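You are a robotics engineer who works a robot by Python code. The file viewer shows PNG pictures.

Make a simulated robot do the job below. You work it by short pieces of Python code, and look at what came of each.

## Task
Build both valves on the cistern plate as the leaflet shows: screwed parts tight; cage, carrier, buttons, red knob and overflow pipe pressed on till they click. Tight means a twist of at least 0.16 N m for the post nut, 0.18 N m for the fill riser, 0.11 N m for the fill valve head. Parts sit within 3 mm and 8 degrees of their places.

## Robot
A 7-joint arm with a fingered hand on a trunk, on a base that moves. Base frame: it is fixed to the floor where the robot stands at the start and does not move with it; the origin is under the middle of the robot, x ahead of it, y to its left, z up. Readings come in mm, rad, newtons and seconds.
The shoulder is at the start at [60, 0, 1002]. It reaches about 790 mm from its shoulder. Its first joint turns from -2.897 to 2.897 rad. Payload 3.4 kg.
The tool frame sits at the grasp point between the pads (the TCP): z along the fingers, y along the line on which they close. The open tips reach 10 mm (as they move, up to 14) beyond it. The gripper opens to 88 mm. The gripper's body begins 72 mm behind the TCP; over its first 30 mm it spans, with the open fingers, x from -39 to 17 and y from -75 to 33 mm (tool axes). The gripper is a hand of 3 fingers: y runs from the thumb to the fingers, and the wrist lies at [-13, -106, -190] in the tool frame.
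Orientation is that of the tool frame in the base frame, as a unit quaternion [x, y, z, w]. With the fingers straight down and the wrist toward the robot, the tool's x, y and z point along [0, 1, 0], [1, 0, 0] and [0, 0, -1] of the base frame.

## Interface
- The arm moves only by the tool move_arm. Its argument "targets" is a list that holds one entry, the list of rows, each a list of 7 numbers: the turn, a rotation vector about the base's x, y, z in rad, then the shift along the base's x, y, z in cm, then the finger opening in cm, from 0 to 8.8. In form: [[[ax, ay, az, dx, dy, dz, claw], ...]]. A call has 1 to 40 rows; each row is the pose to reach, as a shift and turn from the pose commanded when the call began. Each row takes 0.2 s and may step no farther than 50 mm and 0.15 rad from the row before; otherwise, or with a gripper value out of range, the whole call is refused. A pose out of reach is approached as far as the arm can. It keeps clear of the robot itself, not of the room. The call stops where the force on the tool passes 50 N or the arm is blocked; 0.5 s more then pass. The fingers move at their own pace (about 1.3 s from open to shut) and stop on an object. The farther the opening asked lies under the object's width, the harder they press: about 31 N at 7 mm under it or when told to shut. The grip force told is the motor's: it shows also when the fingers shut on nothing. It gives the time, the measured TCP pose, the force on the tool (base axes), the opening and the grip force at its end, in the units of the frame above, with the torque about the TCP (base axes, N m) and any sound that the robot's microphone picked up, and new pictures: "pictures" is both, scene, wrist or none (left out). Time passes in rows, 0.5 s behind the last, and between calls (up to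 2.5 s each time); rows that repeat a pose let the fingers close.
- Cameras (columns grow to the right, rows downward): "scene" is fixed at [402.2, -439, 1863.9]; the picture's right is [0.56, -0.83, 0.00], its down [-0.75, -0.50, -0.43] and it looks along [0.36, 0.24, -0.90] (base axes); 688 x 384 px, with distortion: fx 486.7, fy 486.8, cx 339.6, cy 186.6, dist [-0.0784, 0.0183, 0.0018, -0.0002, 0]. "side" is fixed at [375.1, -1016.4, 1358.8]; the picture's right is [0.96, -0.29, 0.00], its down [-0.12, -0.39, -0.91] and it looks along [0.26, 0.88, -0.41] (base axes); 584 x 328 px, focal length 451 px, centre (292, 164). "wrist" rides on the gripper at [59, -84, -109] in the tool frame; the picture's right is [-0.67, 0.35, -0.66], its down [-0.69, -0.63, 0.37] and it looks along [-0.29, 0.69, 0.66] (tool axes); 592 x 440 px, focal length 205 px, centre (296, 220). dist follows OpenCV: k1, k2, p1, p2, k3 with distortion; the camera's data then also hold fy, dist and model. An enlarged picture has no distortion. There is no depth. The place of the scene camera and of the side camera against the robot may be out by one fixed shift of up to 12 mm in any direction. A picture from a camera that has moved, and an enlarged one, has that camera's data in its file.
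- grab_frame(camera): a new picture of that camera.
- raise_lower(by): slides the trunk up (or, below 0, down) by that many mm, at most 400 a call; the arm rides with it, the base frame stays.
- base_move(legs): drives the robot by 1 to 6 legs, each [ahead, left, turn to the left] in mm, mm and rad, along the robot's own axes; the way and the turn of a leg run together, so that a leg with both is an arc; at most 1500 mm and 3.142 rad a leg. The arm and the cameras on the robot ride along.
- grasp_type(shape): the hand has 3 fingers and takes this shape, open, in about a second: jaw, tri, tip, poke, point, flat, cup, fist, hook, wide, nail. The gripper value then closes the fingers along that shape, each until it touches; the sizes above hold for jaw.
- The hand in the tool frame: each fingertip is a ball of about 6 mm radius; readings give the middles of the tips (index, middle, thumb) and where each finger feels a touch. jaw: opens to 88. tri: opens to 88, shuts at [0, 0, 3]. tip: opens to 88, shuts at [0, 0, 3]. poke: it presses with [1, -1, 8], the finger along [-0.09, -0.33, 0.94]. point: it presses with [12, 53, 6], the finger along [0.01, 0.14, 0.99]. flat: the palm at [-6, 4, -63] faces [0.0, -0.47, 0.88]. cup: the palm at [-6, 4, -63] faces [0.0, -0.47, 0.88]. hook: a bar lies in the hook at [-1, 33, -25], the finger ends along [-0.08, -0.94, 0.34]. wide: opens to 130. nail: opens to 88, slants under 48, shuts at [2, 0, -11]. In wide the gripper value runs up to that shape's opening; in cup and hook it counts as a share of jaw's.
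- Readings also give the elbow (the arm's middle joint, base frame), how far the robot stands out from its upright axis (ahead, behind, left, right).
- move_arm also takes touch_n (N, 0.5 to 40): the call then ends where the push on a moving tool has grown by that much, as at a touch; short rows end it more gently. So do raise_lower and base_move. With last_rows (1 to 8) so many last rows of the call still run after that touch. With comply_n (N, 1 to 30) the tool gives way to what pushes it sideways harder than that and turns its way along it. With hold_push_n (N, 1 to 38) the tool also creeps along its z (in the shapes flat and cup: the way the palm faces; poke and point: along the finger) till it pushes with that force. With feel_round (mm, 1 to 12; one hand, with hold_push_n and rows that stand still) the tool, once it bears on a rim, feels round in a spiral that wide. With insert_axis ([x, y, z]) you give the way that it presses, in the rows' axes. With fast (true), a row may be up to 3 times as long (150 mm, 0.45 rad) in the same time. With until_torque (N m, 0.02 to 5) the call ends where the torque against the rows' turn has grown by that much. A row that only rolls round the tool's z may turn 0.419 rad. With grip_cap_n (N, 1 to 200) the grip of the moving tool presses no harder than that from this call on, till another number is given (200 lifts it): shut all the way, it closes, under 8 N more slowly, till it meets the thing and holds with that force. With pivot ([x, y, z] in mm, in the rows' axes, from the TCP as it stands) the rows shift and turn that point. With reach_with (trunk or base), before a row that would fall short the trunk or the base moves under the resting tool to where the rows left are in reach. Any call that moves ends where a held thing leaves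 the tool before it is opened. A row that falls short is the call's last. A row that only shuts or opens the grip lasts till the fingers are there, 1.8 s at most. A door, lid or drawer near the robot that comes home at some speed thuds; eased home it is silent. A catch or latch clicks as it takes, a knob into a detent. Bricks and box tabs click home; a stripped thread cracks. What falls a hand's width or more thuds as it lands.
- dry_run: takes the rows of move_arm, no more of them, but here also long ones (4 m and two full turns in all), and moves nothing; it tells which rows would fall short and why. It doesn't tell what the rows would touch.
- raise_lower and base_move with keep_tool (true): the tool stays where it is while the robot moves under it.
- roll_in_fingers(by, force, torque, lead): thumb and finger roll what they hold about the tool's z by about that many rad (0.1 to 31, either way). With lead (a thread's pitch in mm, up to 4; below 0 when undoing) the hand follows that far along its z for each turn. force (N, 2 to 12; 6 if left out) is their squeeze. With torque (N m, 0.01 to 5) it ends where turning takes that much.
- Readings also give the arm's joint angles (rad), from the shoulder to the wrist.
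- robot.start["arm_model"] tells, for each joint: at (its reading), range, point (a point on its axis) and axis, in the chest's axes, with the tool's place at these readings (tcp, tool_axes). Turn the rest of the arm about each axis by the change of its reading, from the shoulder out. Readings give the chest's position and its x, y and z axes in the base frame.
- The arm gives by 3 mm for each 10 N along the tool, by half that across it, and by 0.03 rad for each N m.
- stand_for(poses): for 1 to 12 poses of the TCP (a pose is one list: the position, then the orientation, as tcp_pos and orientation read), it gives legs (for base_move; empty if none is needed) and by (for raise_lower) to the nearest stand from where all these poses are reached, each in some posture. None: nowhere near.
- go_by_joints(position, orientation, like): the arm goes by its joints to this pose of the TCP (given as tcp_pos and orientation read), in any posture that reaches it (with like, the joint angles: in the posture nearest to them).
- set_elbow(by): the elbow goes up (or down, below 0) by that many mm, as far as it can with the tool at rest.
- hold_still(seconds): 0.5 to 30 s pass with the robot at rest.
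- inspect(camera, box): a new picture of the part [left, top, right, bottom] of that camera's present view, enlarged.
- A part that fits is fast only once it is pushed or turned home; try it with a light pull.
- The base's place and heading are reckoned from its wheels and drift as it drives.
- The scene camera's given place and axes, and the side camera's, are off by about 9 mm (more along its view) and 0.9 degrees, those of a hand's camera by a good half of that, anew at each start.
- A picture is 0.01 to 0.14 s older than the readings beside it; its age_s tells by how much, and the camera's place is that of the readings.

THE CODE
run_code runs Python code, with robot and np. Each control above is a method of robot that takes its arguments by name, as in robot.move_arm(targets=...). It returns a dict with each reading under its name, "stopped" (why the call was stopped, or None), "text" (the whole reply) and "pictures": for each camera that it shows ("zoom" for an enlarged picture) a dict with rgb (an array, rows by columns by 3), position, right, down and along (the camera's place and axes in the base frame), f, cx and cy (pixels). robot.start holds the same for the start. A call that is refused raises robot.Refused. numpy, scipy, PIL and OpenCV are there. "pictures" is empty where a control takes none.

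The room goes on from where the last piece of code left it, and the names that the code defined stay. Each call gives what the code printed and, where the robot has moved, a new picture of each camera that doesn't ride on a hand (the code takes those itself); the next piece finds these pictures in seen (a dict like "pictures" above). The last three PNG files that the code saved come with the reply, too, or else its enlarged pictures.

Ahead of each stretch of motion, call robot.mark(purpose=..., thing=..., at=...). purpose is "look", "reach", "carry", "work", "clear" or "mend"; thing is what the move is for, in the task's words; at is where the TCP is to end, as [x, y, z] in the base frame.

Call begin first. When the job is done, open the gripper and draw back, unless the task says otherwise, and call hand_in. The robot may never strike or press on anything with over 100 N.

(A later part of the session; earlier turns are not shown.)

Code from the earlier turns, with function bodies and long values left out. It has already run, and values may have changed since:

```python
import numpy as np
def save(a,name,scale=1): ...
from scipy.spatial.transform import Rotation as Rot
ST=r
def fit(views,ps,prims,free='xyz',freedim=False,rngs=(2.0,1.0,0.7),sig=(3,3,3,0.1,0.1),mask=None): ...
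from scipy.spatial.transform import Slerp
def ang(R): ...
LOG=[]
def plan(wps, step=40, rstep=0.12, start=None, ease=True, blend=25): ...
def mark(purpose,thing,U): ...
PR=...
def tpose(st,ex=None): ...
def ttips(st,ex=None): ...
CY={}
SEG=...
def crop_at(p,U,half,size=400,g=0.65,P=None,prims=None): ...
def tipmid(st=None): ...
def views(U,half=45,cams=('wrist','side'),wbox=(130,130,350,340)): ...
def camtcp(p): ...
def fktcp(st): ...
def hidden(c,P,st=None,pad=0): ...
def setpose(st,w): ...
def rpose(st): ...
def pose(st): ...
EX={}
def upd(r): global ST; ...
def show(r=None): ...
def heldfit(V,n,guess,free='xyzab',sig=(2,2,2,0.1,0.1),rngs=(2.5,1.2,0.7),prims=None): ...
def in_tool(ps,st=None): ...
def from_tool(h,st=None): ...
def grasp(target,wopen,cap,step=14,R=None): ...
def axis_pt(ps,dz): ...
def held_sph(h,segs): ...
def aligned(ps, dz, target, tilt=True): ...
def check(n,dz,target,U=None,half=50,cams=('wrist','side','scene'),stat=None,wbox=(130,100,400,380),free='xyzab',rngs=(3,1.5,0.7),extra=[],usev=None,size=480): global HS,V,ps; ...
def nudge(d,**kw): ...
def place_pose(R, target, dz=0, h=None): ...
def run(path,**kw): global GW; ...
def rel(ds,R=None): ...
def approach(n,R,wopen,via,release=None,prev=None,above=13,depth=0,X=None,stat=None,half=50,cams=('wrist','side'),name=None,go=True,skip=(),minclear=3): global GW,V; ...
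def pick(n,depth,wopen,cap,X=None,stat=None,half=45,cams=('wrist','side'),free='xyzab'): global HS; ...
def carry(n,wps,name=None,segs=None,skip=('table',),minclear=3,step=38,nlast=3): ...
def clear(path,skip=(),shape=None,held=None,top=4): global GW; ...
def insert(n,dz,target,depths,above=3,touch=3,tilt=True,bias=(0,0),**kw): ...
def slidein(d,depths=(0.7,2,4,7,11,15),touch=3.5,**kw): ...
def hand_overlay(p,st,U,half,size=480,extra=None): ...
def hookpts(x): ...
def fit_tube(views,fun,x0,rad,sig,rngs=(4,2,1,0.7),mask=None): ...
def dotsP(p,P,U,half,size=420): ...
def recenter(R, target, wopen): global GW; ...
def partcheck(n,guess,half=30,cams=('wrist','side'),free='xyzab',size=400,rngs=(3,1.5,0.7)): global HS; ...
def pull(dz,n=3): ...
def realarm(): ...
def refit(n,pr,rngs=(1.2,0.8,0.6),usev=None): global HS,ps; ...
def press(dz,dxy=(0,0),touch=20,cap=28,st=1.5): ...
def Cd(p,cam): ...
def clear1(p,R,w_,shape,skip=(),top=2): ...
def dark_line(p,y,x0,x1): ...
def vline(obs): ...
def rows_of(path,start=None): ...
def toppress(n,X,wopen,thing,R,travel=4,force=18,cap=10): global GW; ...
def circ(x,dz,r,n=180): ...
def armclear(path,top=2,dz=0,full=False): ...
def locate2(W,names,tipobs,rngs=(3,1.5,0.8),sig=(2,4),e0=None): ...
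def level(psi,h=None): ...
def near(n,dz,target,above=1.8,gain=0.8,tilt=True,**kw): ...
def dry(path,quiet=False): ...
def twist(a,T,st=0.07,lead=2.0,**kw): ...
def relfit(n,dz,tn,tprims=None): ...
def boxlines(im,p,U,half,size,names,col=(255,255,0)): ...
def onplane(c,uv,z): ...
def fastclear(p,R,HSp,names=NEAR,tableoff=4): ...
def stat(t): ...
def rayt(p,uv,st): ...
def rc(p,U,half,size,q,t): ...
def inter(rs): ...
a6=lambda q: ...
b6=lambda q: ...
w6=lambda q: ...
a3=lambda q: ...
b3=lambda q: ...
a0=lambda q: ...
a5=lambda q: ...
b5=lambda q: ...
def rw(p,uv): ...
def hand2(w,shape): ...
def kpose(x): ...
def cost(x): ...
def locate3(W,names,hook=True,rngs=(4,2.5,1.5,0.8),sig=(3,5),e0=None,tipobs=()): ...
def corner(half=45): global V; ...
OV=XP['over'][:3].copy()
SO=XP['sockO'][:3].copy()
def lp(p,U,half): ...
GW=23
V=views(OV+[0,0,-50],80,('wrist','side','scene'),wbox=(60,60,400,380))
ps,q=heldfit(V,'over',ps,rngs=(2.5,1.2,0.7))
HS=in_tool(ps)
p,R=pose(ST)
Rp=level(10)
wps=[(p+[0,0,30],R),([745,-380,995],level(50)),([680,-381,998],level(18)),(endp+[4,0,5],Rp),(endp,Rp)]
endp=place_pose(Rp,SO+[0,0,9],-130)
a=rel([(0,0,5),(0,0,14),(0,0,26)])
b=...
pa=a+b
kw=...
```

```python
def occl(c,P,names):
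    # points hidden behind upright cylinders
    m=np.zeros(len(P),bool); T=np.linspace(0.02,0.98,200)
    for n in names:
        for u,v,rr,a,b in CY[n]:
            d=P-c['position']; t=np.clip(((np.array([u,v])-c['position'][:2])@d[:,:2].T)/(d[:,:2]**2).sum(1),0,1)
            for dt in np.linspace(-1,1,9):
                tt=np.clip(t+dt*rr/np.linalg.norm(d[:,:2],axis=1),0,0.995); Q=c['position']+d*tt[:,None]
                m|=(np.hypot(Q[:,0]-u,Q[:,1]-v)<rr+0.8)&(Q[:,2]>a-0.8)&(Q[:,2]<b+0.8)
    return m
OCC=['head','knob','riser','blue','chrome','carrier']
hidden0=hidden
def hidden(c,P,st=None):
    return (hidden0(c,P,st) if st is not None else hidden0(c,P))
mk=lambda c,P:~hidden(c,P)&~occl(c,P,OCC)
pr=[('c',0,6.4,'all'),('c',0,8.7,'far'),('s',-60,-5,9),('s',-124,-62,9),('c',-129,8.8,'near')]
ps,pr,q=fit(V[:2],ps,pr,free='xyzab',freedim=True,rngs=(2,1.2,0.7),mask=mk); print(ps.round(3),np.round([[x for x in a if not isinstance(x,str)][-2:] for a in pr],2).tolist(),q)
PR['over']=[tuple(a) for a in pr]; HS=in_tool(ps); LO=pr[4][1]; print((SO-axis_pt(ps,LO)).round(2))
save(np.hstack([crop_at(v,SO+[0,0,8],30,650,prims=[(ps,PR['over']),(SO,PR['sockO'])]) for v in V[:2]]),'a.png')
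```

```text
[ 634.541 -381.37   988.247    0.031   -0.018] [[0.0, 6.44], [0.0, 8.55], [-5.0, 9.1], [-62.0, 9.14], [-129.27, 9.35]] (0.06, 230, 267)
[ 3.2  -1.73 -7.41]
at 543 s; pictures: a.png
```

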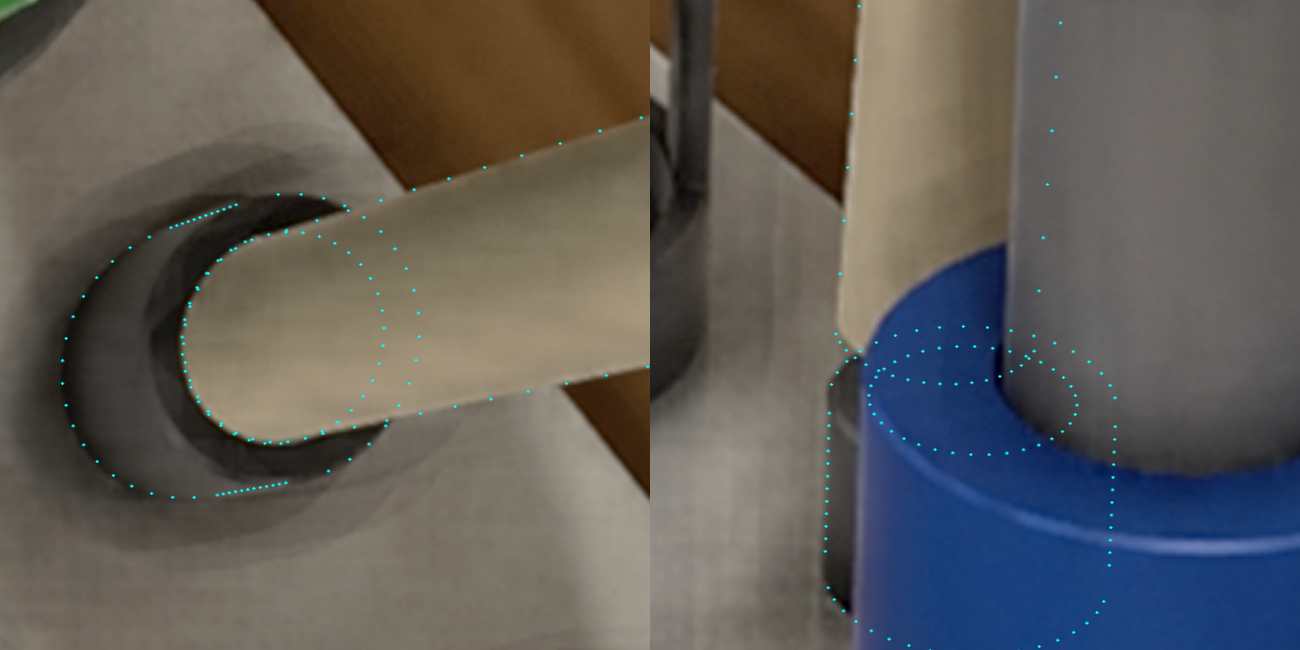

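```python
def heldfit(V,n,guess,free='xyzab',sig=(2,2,2,0.1,0.1),rngs=(2.5,1.2,0.7),prims=None):
    ps,_,q=fit(V,guess,prims or PR[n],free=free,mask=lambda c,P:~hidden(c,P)&~occl(c,P,OCC),sig=sig,rngs=rngs); return ps,q
kw['cams']=('wrist','side'); mark('carry','overflow pipe',SO+[0,0,103])
def endview(n,T): save(np.hstack([crop_at(v,T+[0,0,8],30,600,prims=[(ps,PR[n]),(SO,PR['sockO'])]) for v in V[:2]]),'b.png')
near('over',LO,SO,above=2.2,gain=0.85,**kw); endview('over',SO)
```

```text
t 543.5 p [ 630.9 -380.9  977.3] rd [ 0.8  0.9 -0.4] ang [10.  -6.2 -1.1] F [-0.4  0.2  1.1] T [ 0.   -0.03 -0.01] w 14.0 g 14.2 q [-1.31 -0.19 -0.58  1.87 -0.63  0.96  0.75] touch: [[2.1, 9.1, 2.9], -, [2.0, -7.9, 1.8]] joints allow a turn about the tool's z of: [1.745, -2.269]
   miss [0.5 1.  1.1]
locate [ 0.9 -0.3  0.3 -3.4 -0.7  1.2] inl 572 696 med 0.18 ['blue', 'green', 'head', 'knob', 'purple', 'sockO', 'sockR']
held [ 633.263 -379.878  984.301    0.004   -0.005] (0.11, 229, 254) target-point [ 0.97 -1.5  -3.39]
at 543 s; pictures: scene, side, a.png, b.png
```

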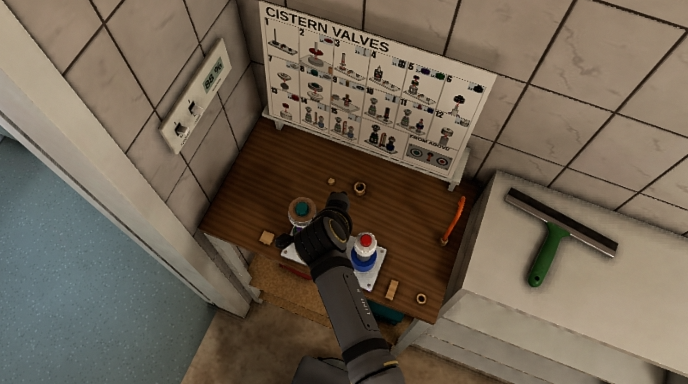

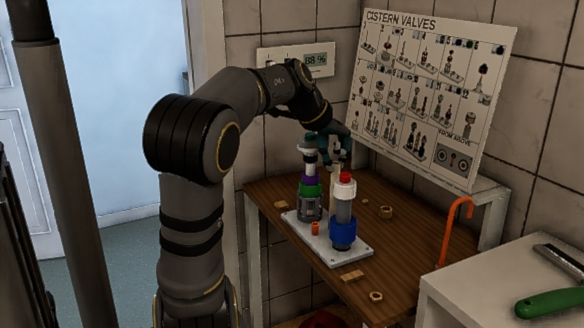

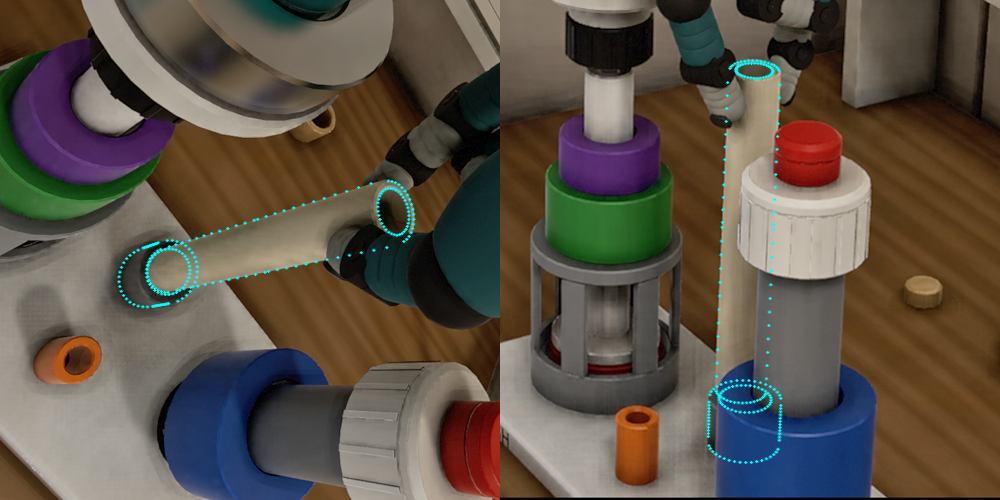

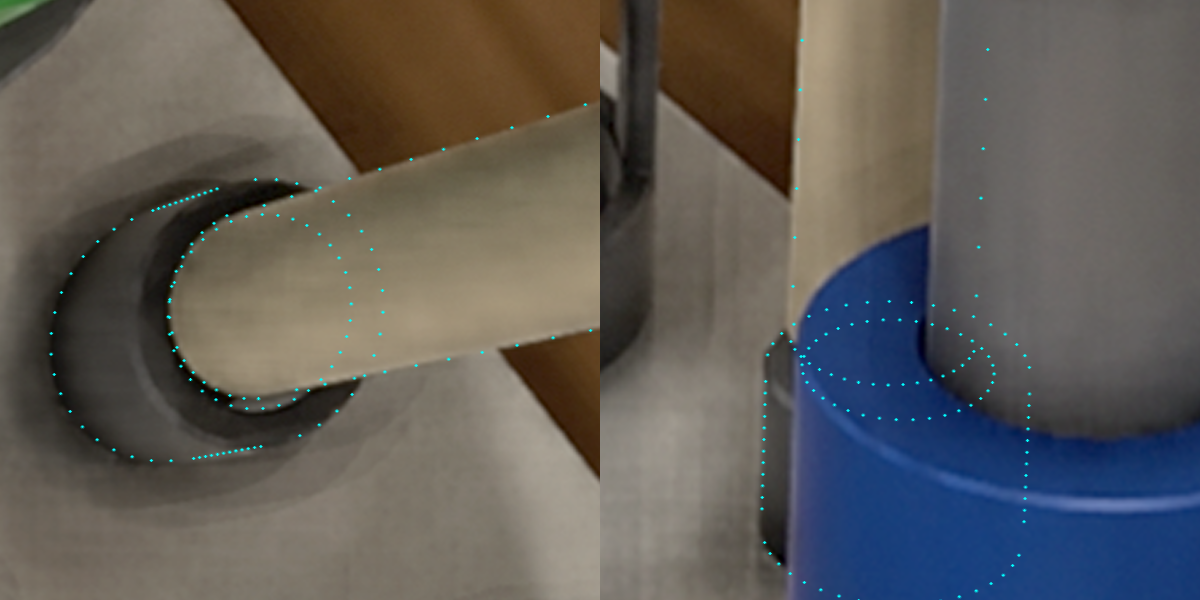

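```python
d=np.array([0.95,-1.25,0])
r=run(rel([d*0.7+[0,0,-0.4],d+[0,0,-1.2]]+[d+[0,0,-z] for z in (2.3,3.5,4.8,6.5,9,12,15,18,20,22)]),touch_n=3)
check('over',LO,SO,**kw); endview('over',SO)
```

```text
t 545.3 p [ 631.8 -383.6  975.4] rd [ 0.3  0.7 -0.5] ang [10.1 -6.3 -1.1] F [ 0.9 -0.6  0.8] T [ 0.01 -0.02  0.  ] w 14.0 g 13.7 q [-1.3  -0.2  -0.58  1.88 -0.64  0.96  0.75] touch: [[1.8, 9.2, 2.8], -, [1.1, -8.0, 2.4]] joints allow a turn about the tool's z of: [1.92, -2.269] stopped in row 7: the force on the tool changed by as much as was asked; the commanded pose now lies on the row's line, as far along as the tool got
   miss [-0.1 -1.4 20.1]
locate [ 0.3 -0.2 -1.  -7.  -2.9 -0.2] inl 576 684 med 0.18 ['blue', 'green', 'head', 'knob', 'purple', 'sockO', 'sockR']
held [ 633.421 -382.379  981.602   -0.002    0.002] (0.13, 220, 257) target-point [ 0.06  1.88 -0.68]
at 545 s; pictures: scene, side, a.png, b.png
```

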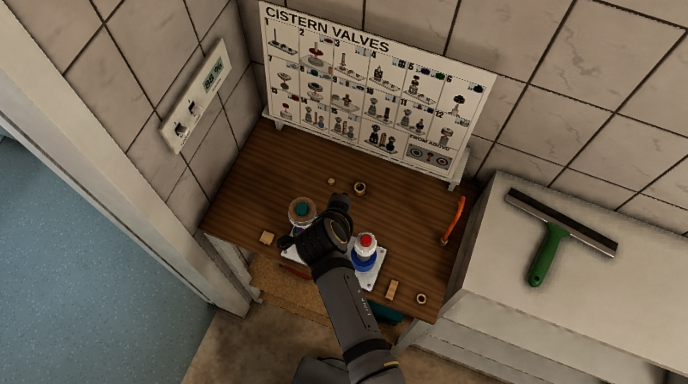

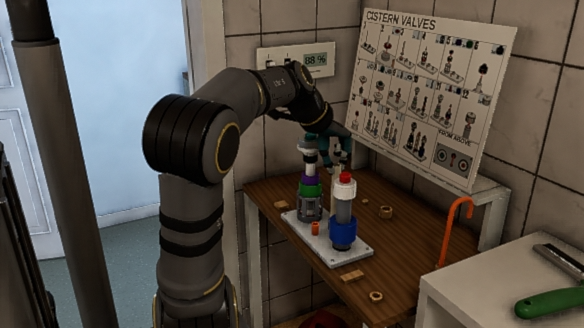

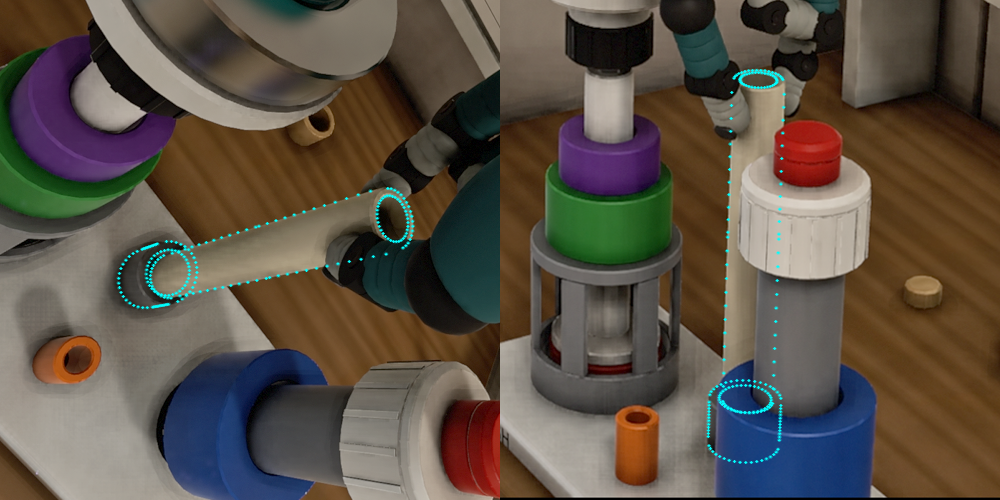

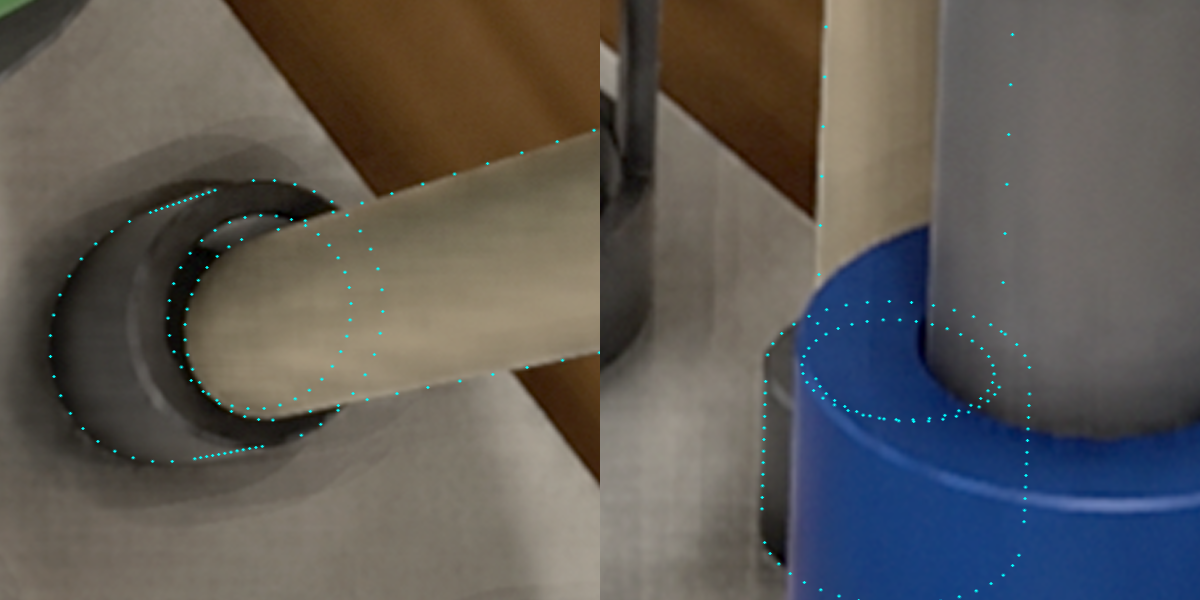

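```python
r=run(rel([(0,0.5,1.4),(0,1.2,2.0)]))
check('over',LO,SO,**kw); endview('over',SO)
```

```text
t 546.2 p [ 632.9 -382.6  976. ] rd [-0.3  0.2 -0.9] ang [10.  -6.3 -1.1] F [-0.4  0.1  0. ] T [0.03 0.   0.02] w 14.0 g 14.3 q [-1.3  -0.19 -0.58  1.87 -0.63  0.96  0.74] touch: [[1.6, 9.3, 3.0], -, [2.2, -9.1, 2.8]] joints allow a turn about the tool's z of: [1.745, -2.269]
   miss [ 1.1 -0.2 -1.3]
locate [-0.1 -0.3 -0.6 -7.3 -3.   0.6] inl 563 689 med 0.19 ['blue', 'green', 'head', 'knob', 'purple', 'sockO', 'sockR']
held [ 634.127 -381.459  982.14     0.001    0.004] (0.12, 224, 256) target-point [-0.3   1.18 -1.22]
at 546 s; pictures: scene, side, a.png, b.png
```

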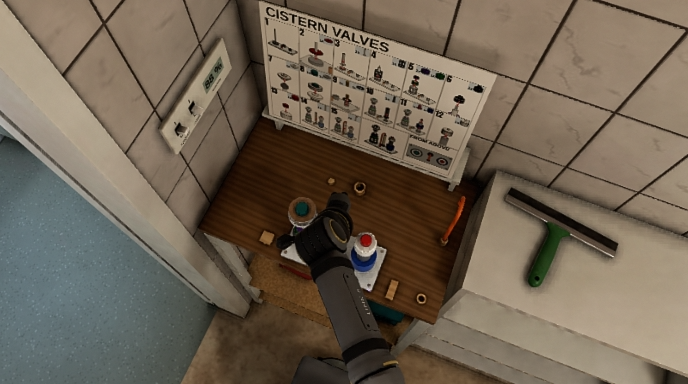

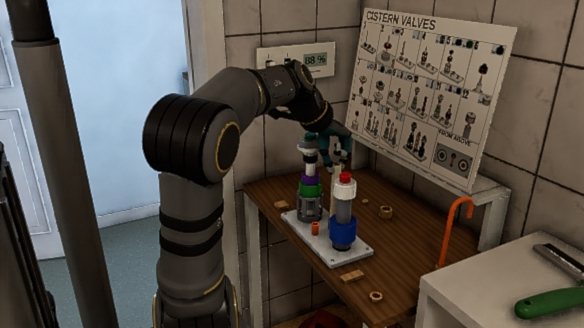

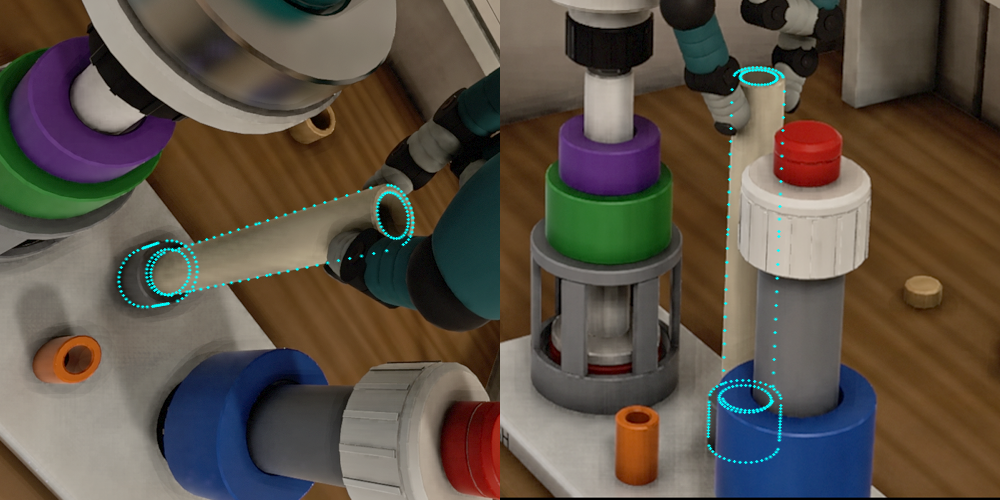

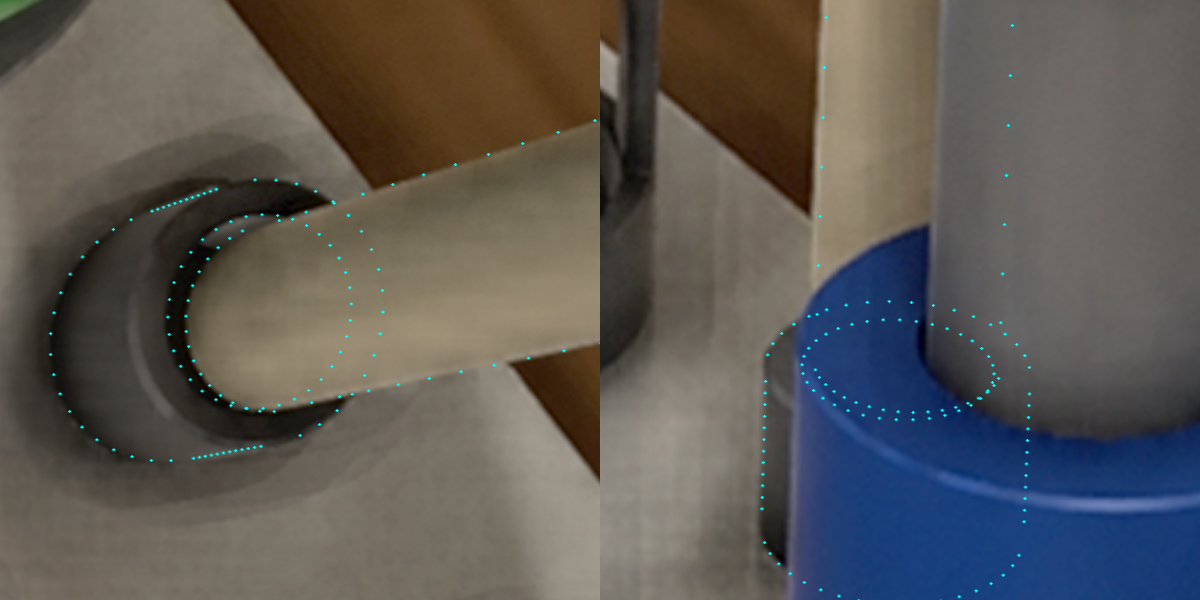

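```python
d=np.array([0.1,0.95,0])
r=run(rel([d*0.7,d+[0,0,-0.3]]+[d+[0,0,-z] for z in (1.2,2.3,3.5,5,7,10,13,16,18,20)]),touch_n=3)
check('over',LO,SO,**kw); endview('over',SO)
```

```text
t 548.1 p [ 632.  -380.7  975.2] rd [-1.  -0.4 -1.7] ang [ 9.9 -6.4 -1.1] F [-0.3 -0.6  2.3] T [-0.01  0.    0.  ] w 14.0 g 14.4 q [-1.3  -0.19 -0.57  1.88 -0.63  0.96  0.75] touch: [[2.0, 9.3, 2.7], -, [2.8, -7.6, 2.3]] joints allow a turn about the tool's z of: [1.745, -2.269] stopped in row 7: the force on the tool changed by as much as was asked; the commanded pose now lies on the row's line, as far along as the tool got
   miss [-1.   1.  19.1]
locate [ 0.1 -1.  -1.1 -5.  -1.9  2.1] inl 560 689 med 0.18 ['blue', 'green', 'head', 'knob', 'purple', 'sockO', 'sockR']
held [ 633.455 -380.3    981.324   -0.001   -0.001] (0.12, 231, 251) target-point [ 0.08 -0.6  -0.41]
at 548 s; pictures: scene, side, a.png, b.png
```

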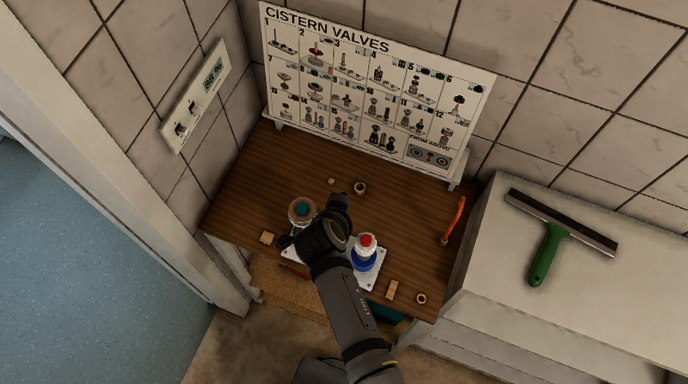

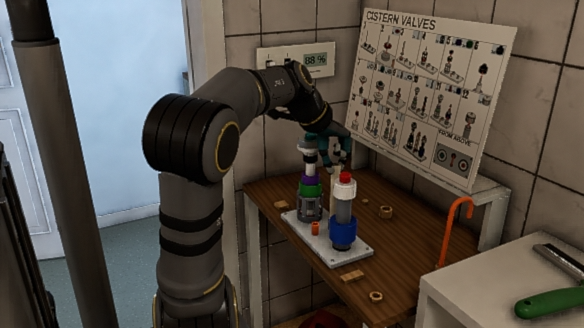

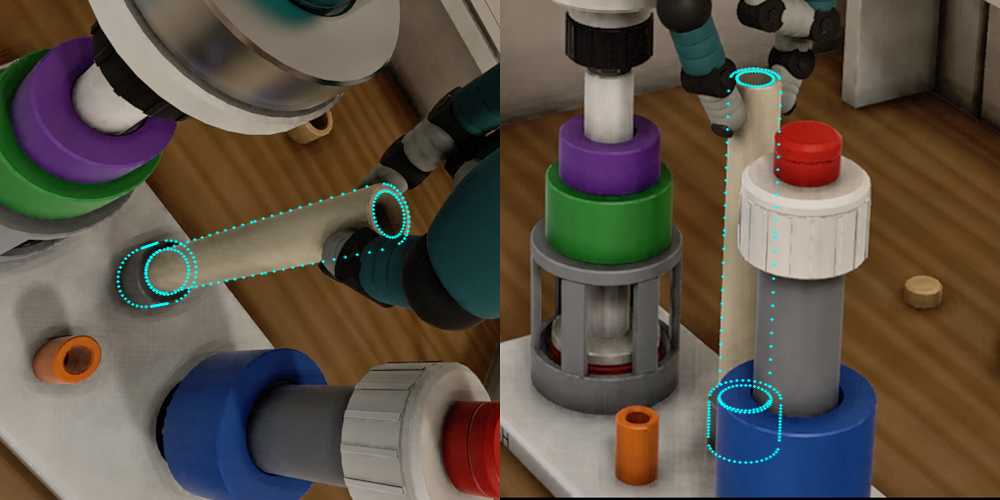

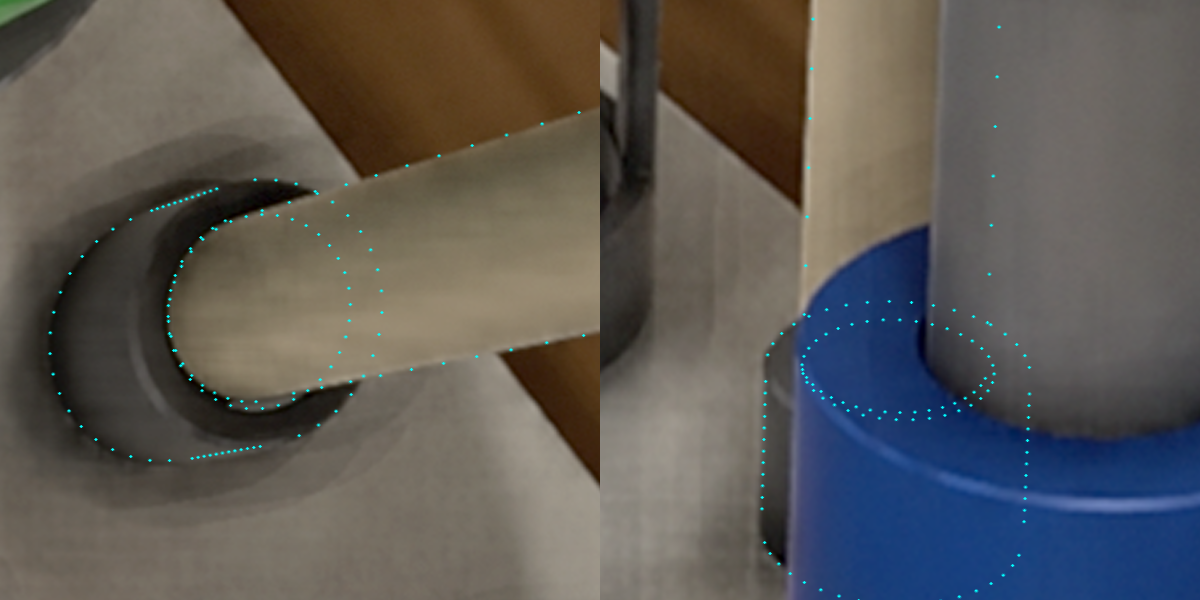

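```python
d=np.array([0.25,-0.5,0])
r=run(rel([d*0.5+[0,0,1.4],d+[0,0,1.6],d+[0,0,0.8]]+[d+[0,0,-z] for z in (0,1,2.2,3.5,5,7,10,13,16,18,20)]),touch_n=4)
check('over',LO,SO,**kw); endview('over',SO)
```

```text
t 550.2 p [ 631.7 -380.6  975.1] rd [-1.  -0.3 -1.7] ang [ 9.9 -6.4 -1.1] F [ 0.1 -0.4  1.9] T [0.02 0.03 0.03] w 14.1 g 13.7 q [-1.29 -0.19 -0.57  1.88 -0.63  0.96  0.75] touch: [[2.1, 9.0, 3.4], -, [2.0, -8.7, 1.7]] joints allow a turn about the tool's z of: [1.745, -2.269] stopped in row 8: the force on the tool changed by as much as was asked; the commanded pose now lies on the row's line, as far along as the tool got
   miss [-0.5  0.6 19.9]
locate [ 0.1 -1.  -1.  -4.3 -1.9  2.6] inl 577 693 med 0.17 ['blue', 'green', 'head', 'knob', 'purple', 'sockO', 'sockR']
held [ 633.209 -380.139  981.377   -0.       0.004] (0.13, 227, 255) target-point [ 0.45 -0.1  -0.46]
at 550 s; pictures: scene, side, a.png, b.png
```

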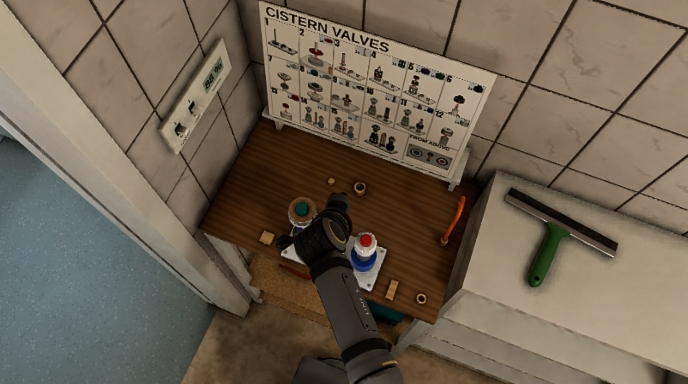

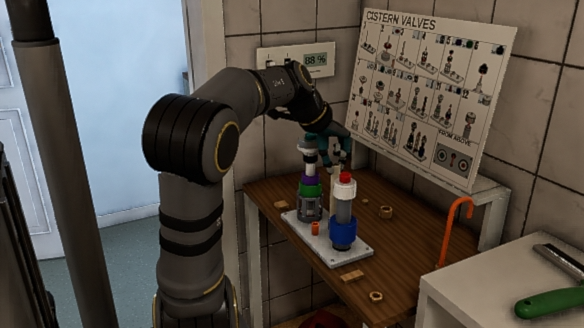

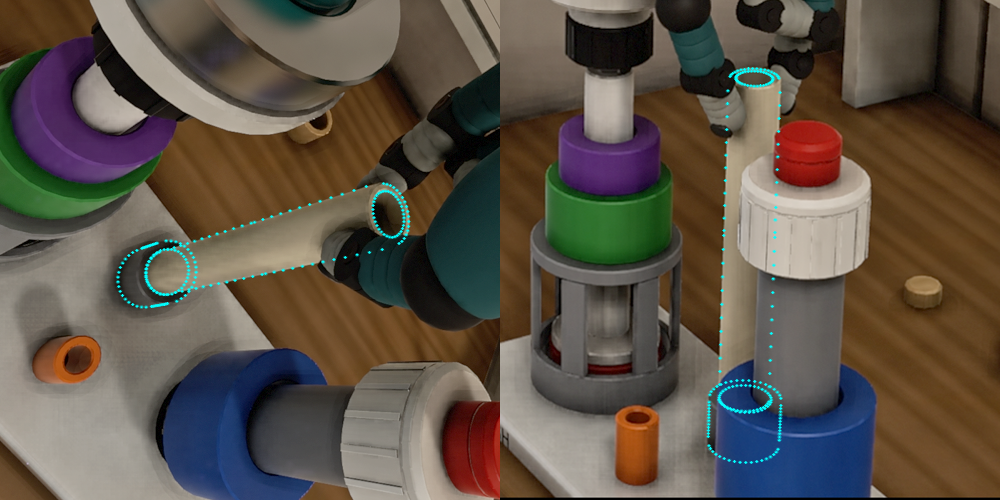

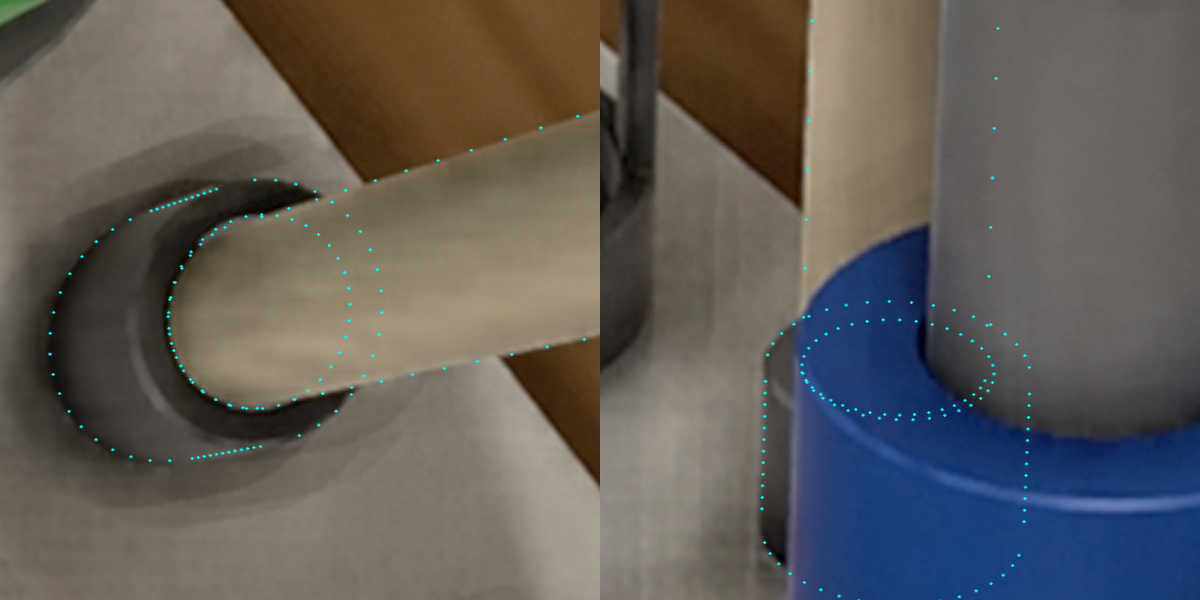

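```python
d=np.array([0.9,-0.05,0])
r=run(rel([d*0.4+[0,0,0.8],d+[0,0,0.9],d+[0,0,0.4]]+[d+[0,0,-z] for z in (0.2,1,2.2,3.5,5,7,10,13,16,18,20)]),touch_n=4)
check('over',LO,SO,**kw); endview('over',SO)
```

```text
t 552.1 p [ 633.  -382.2  973.9] rd [-0.6  0.5 -0.6] ang [10.  -6.3 -1.1] F [-0.  -0.5  2.2] T [ 0.01  0.01 -0.03] w 14.1 g 14.6 q [-1.29 -0.18 -0.57  1.87 -0.62  0.95  0.74] touch: [[1.7, 9.0, 3.2], -, [2.1, -8.4, 1.6]] joints allow a turn about the tool's z of: [1.745, -2.269] stopped in row 7: the force on the tool changed by as much as was asked; the commanded pose now lies on the row's line, as far along as the tool got
   miss [ 0.4 -1.6 18.8]
locate [ 0.9 -0.4  0.1 -5.9 -0.9  0.7] inl 570 685 med 0.18 ['blue', 'green', 'head', 'knob', 'purple', 'sockO', 'sockR']
held [ 635.382 -381.348  981.246    0.009   -0.009] (0.12, 229, 255) target-point [-0.43 -0.64 -0.34]
at 552 s; pictures: scene, side, a.png, b.png
```

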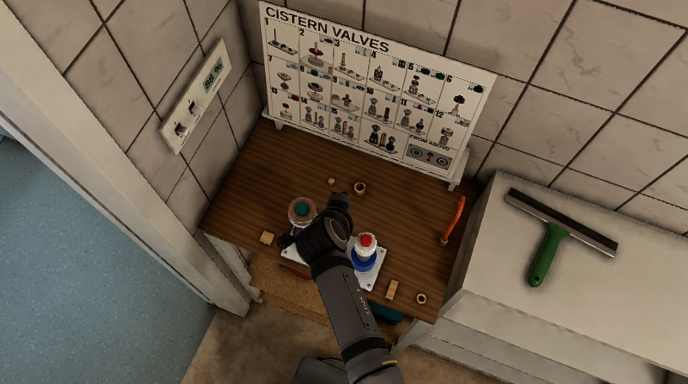

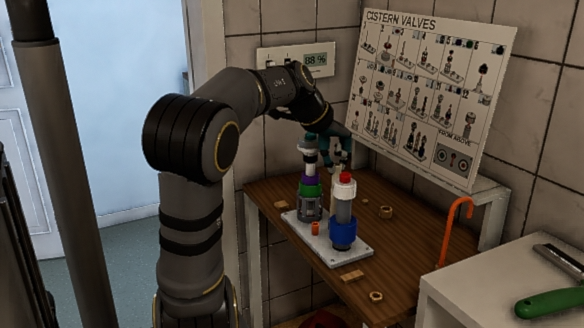

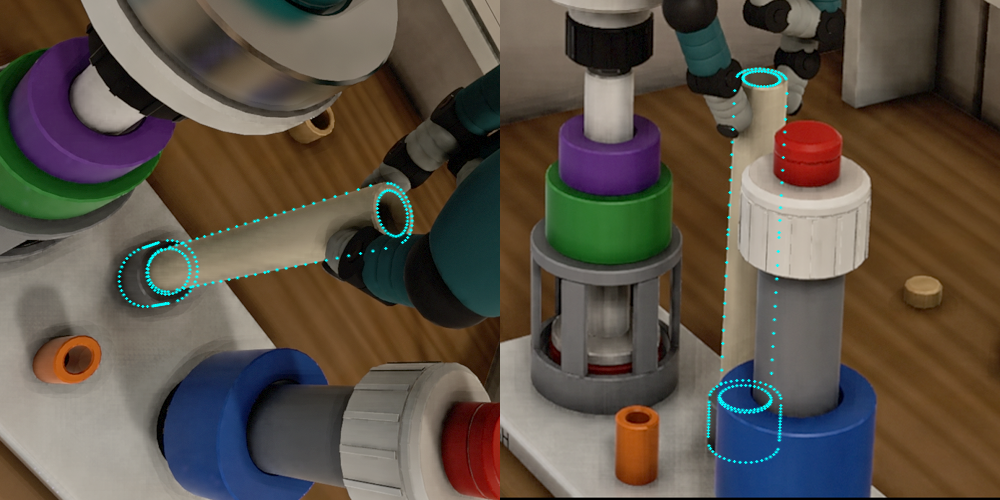

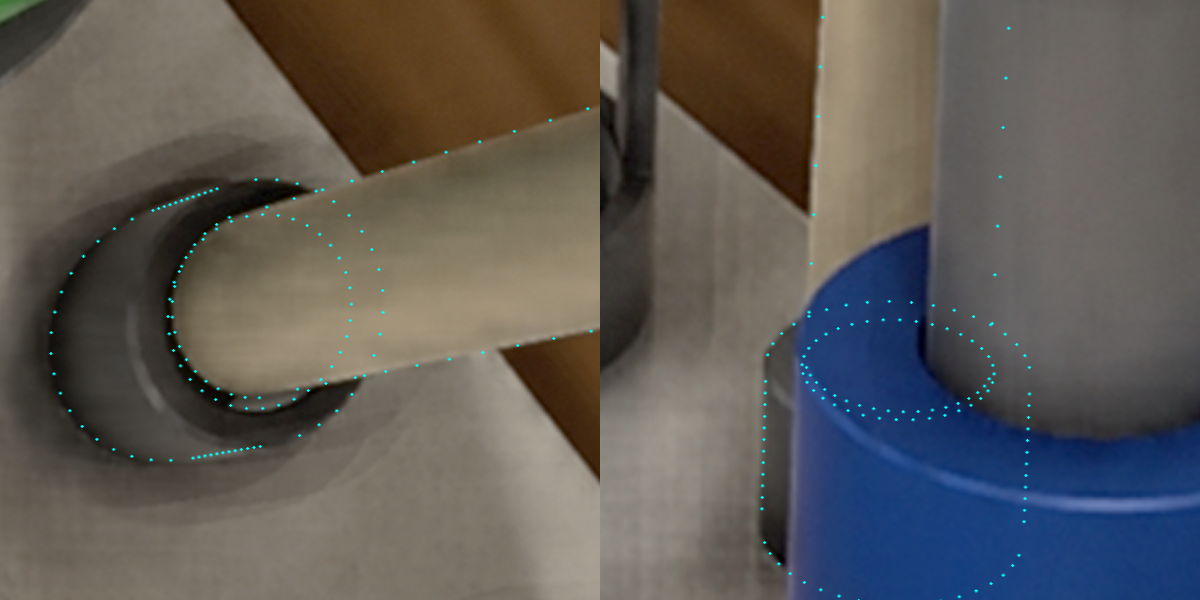

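```python
p,R=pose(ST); t,_=tpose(ST); o=p-t; E_=axis_pt(ps,LO); dr=np.array([-0.5,-0.87,0]); ax=np.cross([0,0,1],dr)
t0=t-np.array([1.2,-1.0,0])   # hand place with the pipe hanging straight over its end
def tp(th,s,dz,c=0):
    Q=Rot.from_rotvec(ax*np.radians(th)).as_matrix(); return (E_+Q@(t0-E_)+dr*s+[0,0,dz]+o,Q@R,GW)
mark('mend','overflow pipe',SO+[0,0,110])
pa=[tp(1,0,-0.1),tp(2,0.3,-0.3),tp(3,0.8,-0.6),tp(3,1.8,-1.0),tp(3,2.8,-1.5),tp(3,3.2,-2.5),tp(3,3.0,-4)]
print(clear(pa,top=2)); r=run(pa,touch_n=4)
check('over',LO,SO,**kw); endview('over',SO)
```

```text
[(24.3, 'head', 'thumbtip', 5), (27.0, 'chrome', 'thumb', 0)]
t 553.8 p [ 626.4 -388.7  969.7] rd [0.3 0.5 1.4] ang [ 9.9 -3.9 -2.9] F [-0.2  0.1  0.3] T [ 0.02 -0.02  0.02] w 14.0 g 14.3 q [-1.27 -0.27 -0.55  1.96 -0.68  0.9   0.81] touch: [[2.0, 9.0, 2.7], -, [3.6, -8.8, 2.4]] joints allow a turn about the tool's z of: [1.92, -2.443]
   miss [-0.6  0.7  0.1]
locate [ 0.2 -0.5  0.7 -5.1 -5.7  0.1] inl 592 700 med 0.17 ['blue', 'green', 'head', 'knob', 'purple', 'sockO', 'sockR']
held [ 627.753 -388.143  977.424   -0.042   -0.057] (0.09, 208, 241) target-point [ 0.5  -0.    3.17]
at 554 s; pictures: scene, side, a.png, b.png
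```

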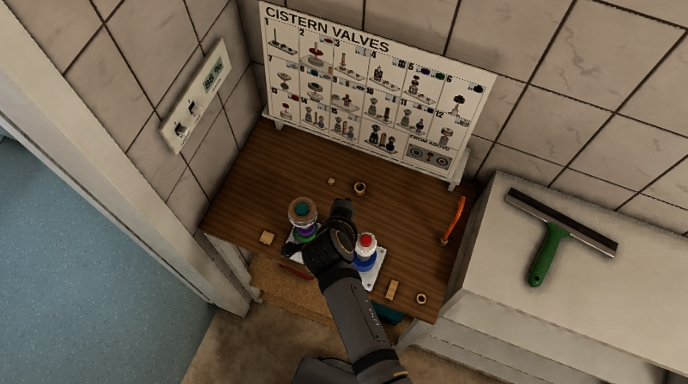

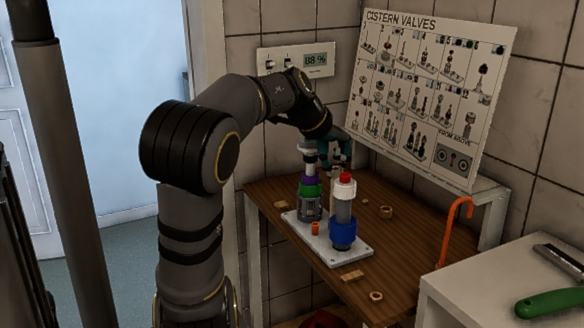

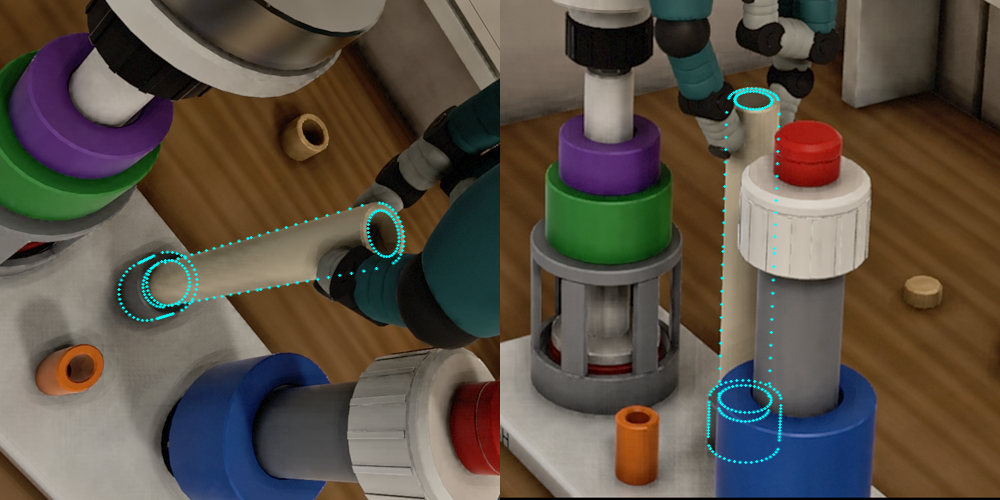

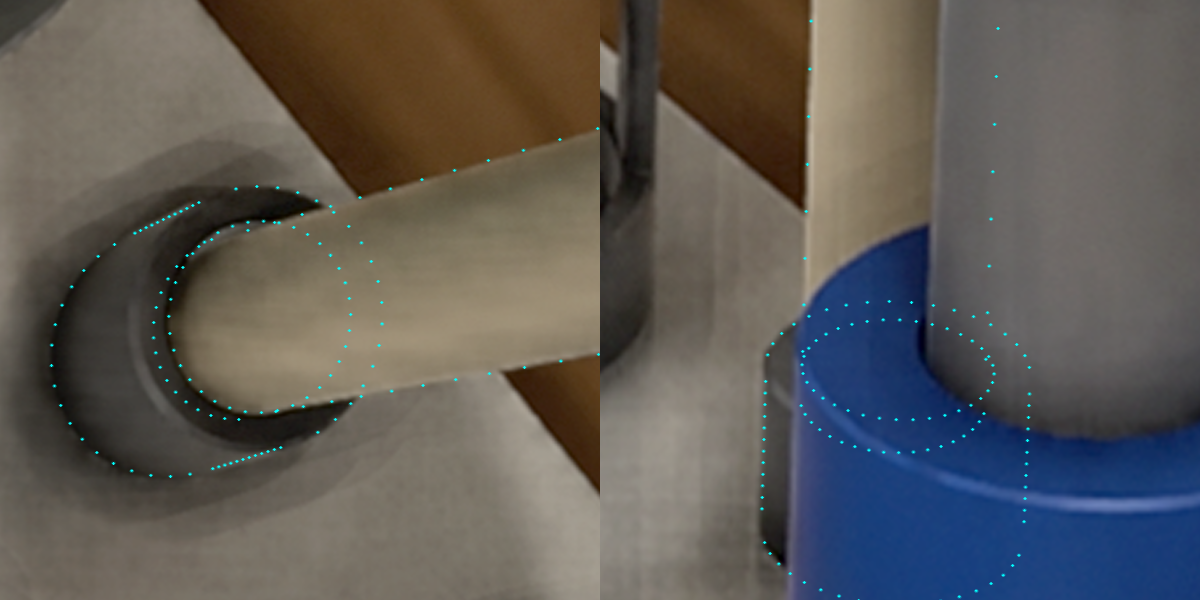

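```python
p1,R1=pose(ST); e=p1+np.r_[(SO[:2]-ps[:2])*0.93,0]+(R1-R)@HS[0]; sl=Slerp([0,1],Rot.from_matrix([R1,R]))
mark('work','overflow pipe',e+[0,0,-17])
pa=[(p1+(e-p1)*s+[0,0,-z],sl(s).as_matrix(),GW) for s,z in ((0.3,0.5),(0.65,1.5),(1,3),(1,6),(1,9),(1,12),(1,14),(1,16),(1,18))]
r=run(pa,touch_n=5)
check('over',LO,SO,**kw)
```

```text
t 556.0 p [ 633.2 -383.3  953.2] rd [-0.9  2.3  0.3] ang [ 9.8 -5.9 -1.4] F [-0.7  1.4  5.1] T [-0.02  0.02  0.  ] w 11.8 g 13.9 q [-1.27 -0.18 -0.56  1.94 -0.65  0.88  0.79] touch: [[-0.2, 8.5, 2.5], -, [2.2, -8.1, 2.3]] joints allow a turn about the tool's z of: [1.92, -2.269] heard: snap
   miss [ 1.4 -1.2  1.4]
locate [ 0.   0.6  0.6 -7.  -3.6  1.2] inl 546 663 med 0.17 ['blue', 'green', 'head', 'knob', 'purple', 'sockO', 'sockR']
held [ 634.569 -382.3    961.627    0.01    -0.012] (0.12, 179, 216) target-point [ 0.4   0.02 19.28]
at 556 s; pictures: scene, side, a.png
```

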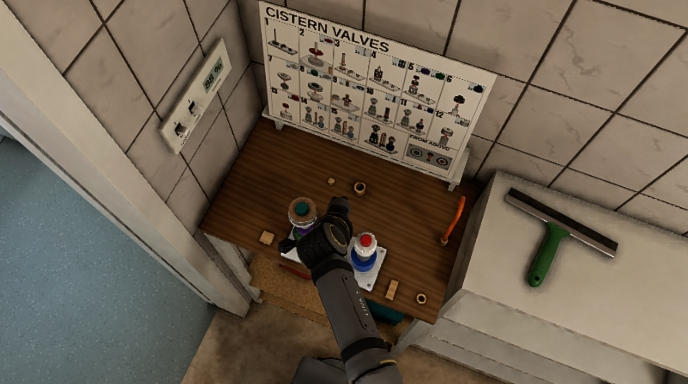

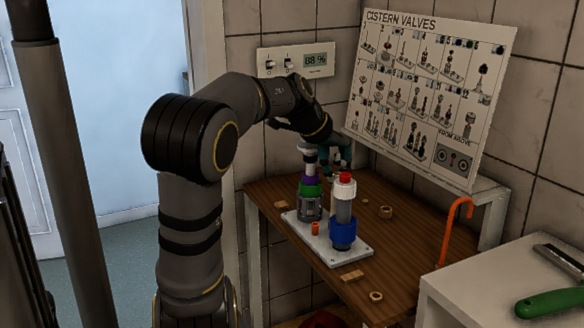

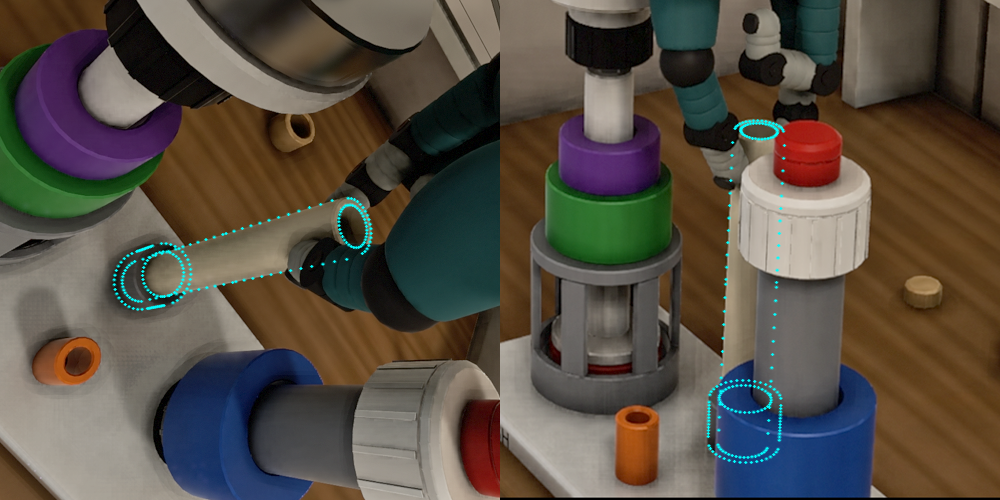

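```python
r=pull(4.5); print(r.get('mean force'))
check('over',LO,SO,**kw)
```

```text
t 557.1 p [ 633.6 -382.   955.5] rd [-1.5 -0.7  0.1] ang [ 9.7 -6.  -1.4] F [ 0.6  0.9 -1.7] T [ 0.05 -0.02 -0.11] w 12.5 g 14.1 q [-1.26 -0.18 -0.56  1.94 -0.65  0.89  0.79] touch: [[5.2, 9.0, 3.1], -, [2.6, -7.6, 2.7]] joints allow a turn about the tool's z of: [1.92, -2.269]
   miss [ 0.4  1.3 -2.2]
[0.42, 1.04, -1.7]
locate [-0.2 -1.5 -0.2 -6.7 -2.2  0.2] inl 556 672 med 0.17 ['blue', 'green', 'head', 'knob', 'purple', 'sockO', 'sockR']
held [ 633.954 -380.337  961.578    0.004    0.004] (0.11, 182, 223) target-point [ 0.25  0.06 19.34]
at 557 s; pictures: scene, side, a.png
```

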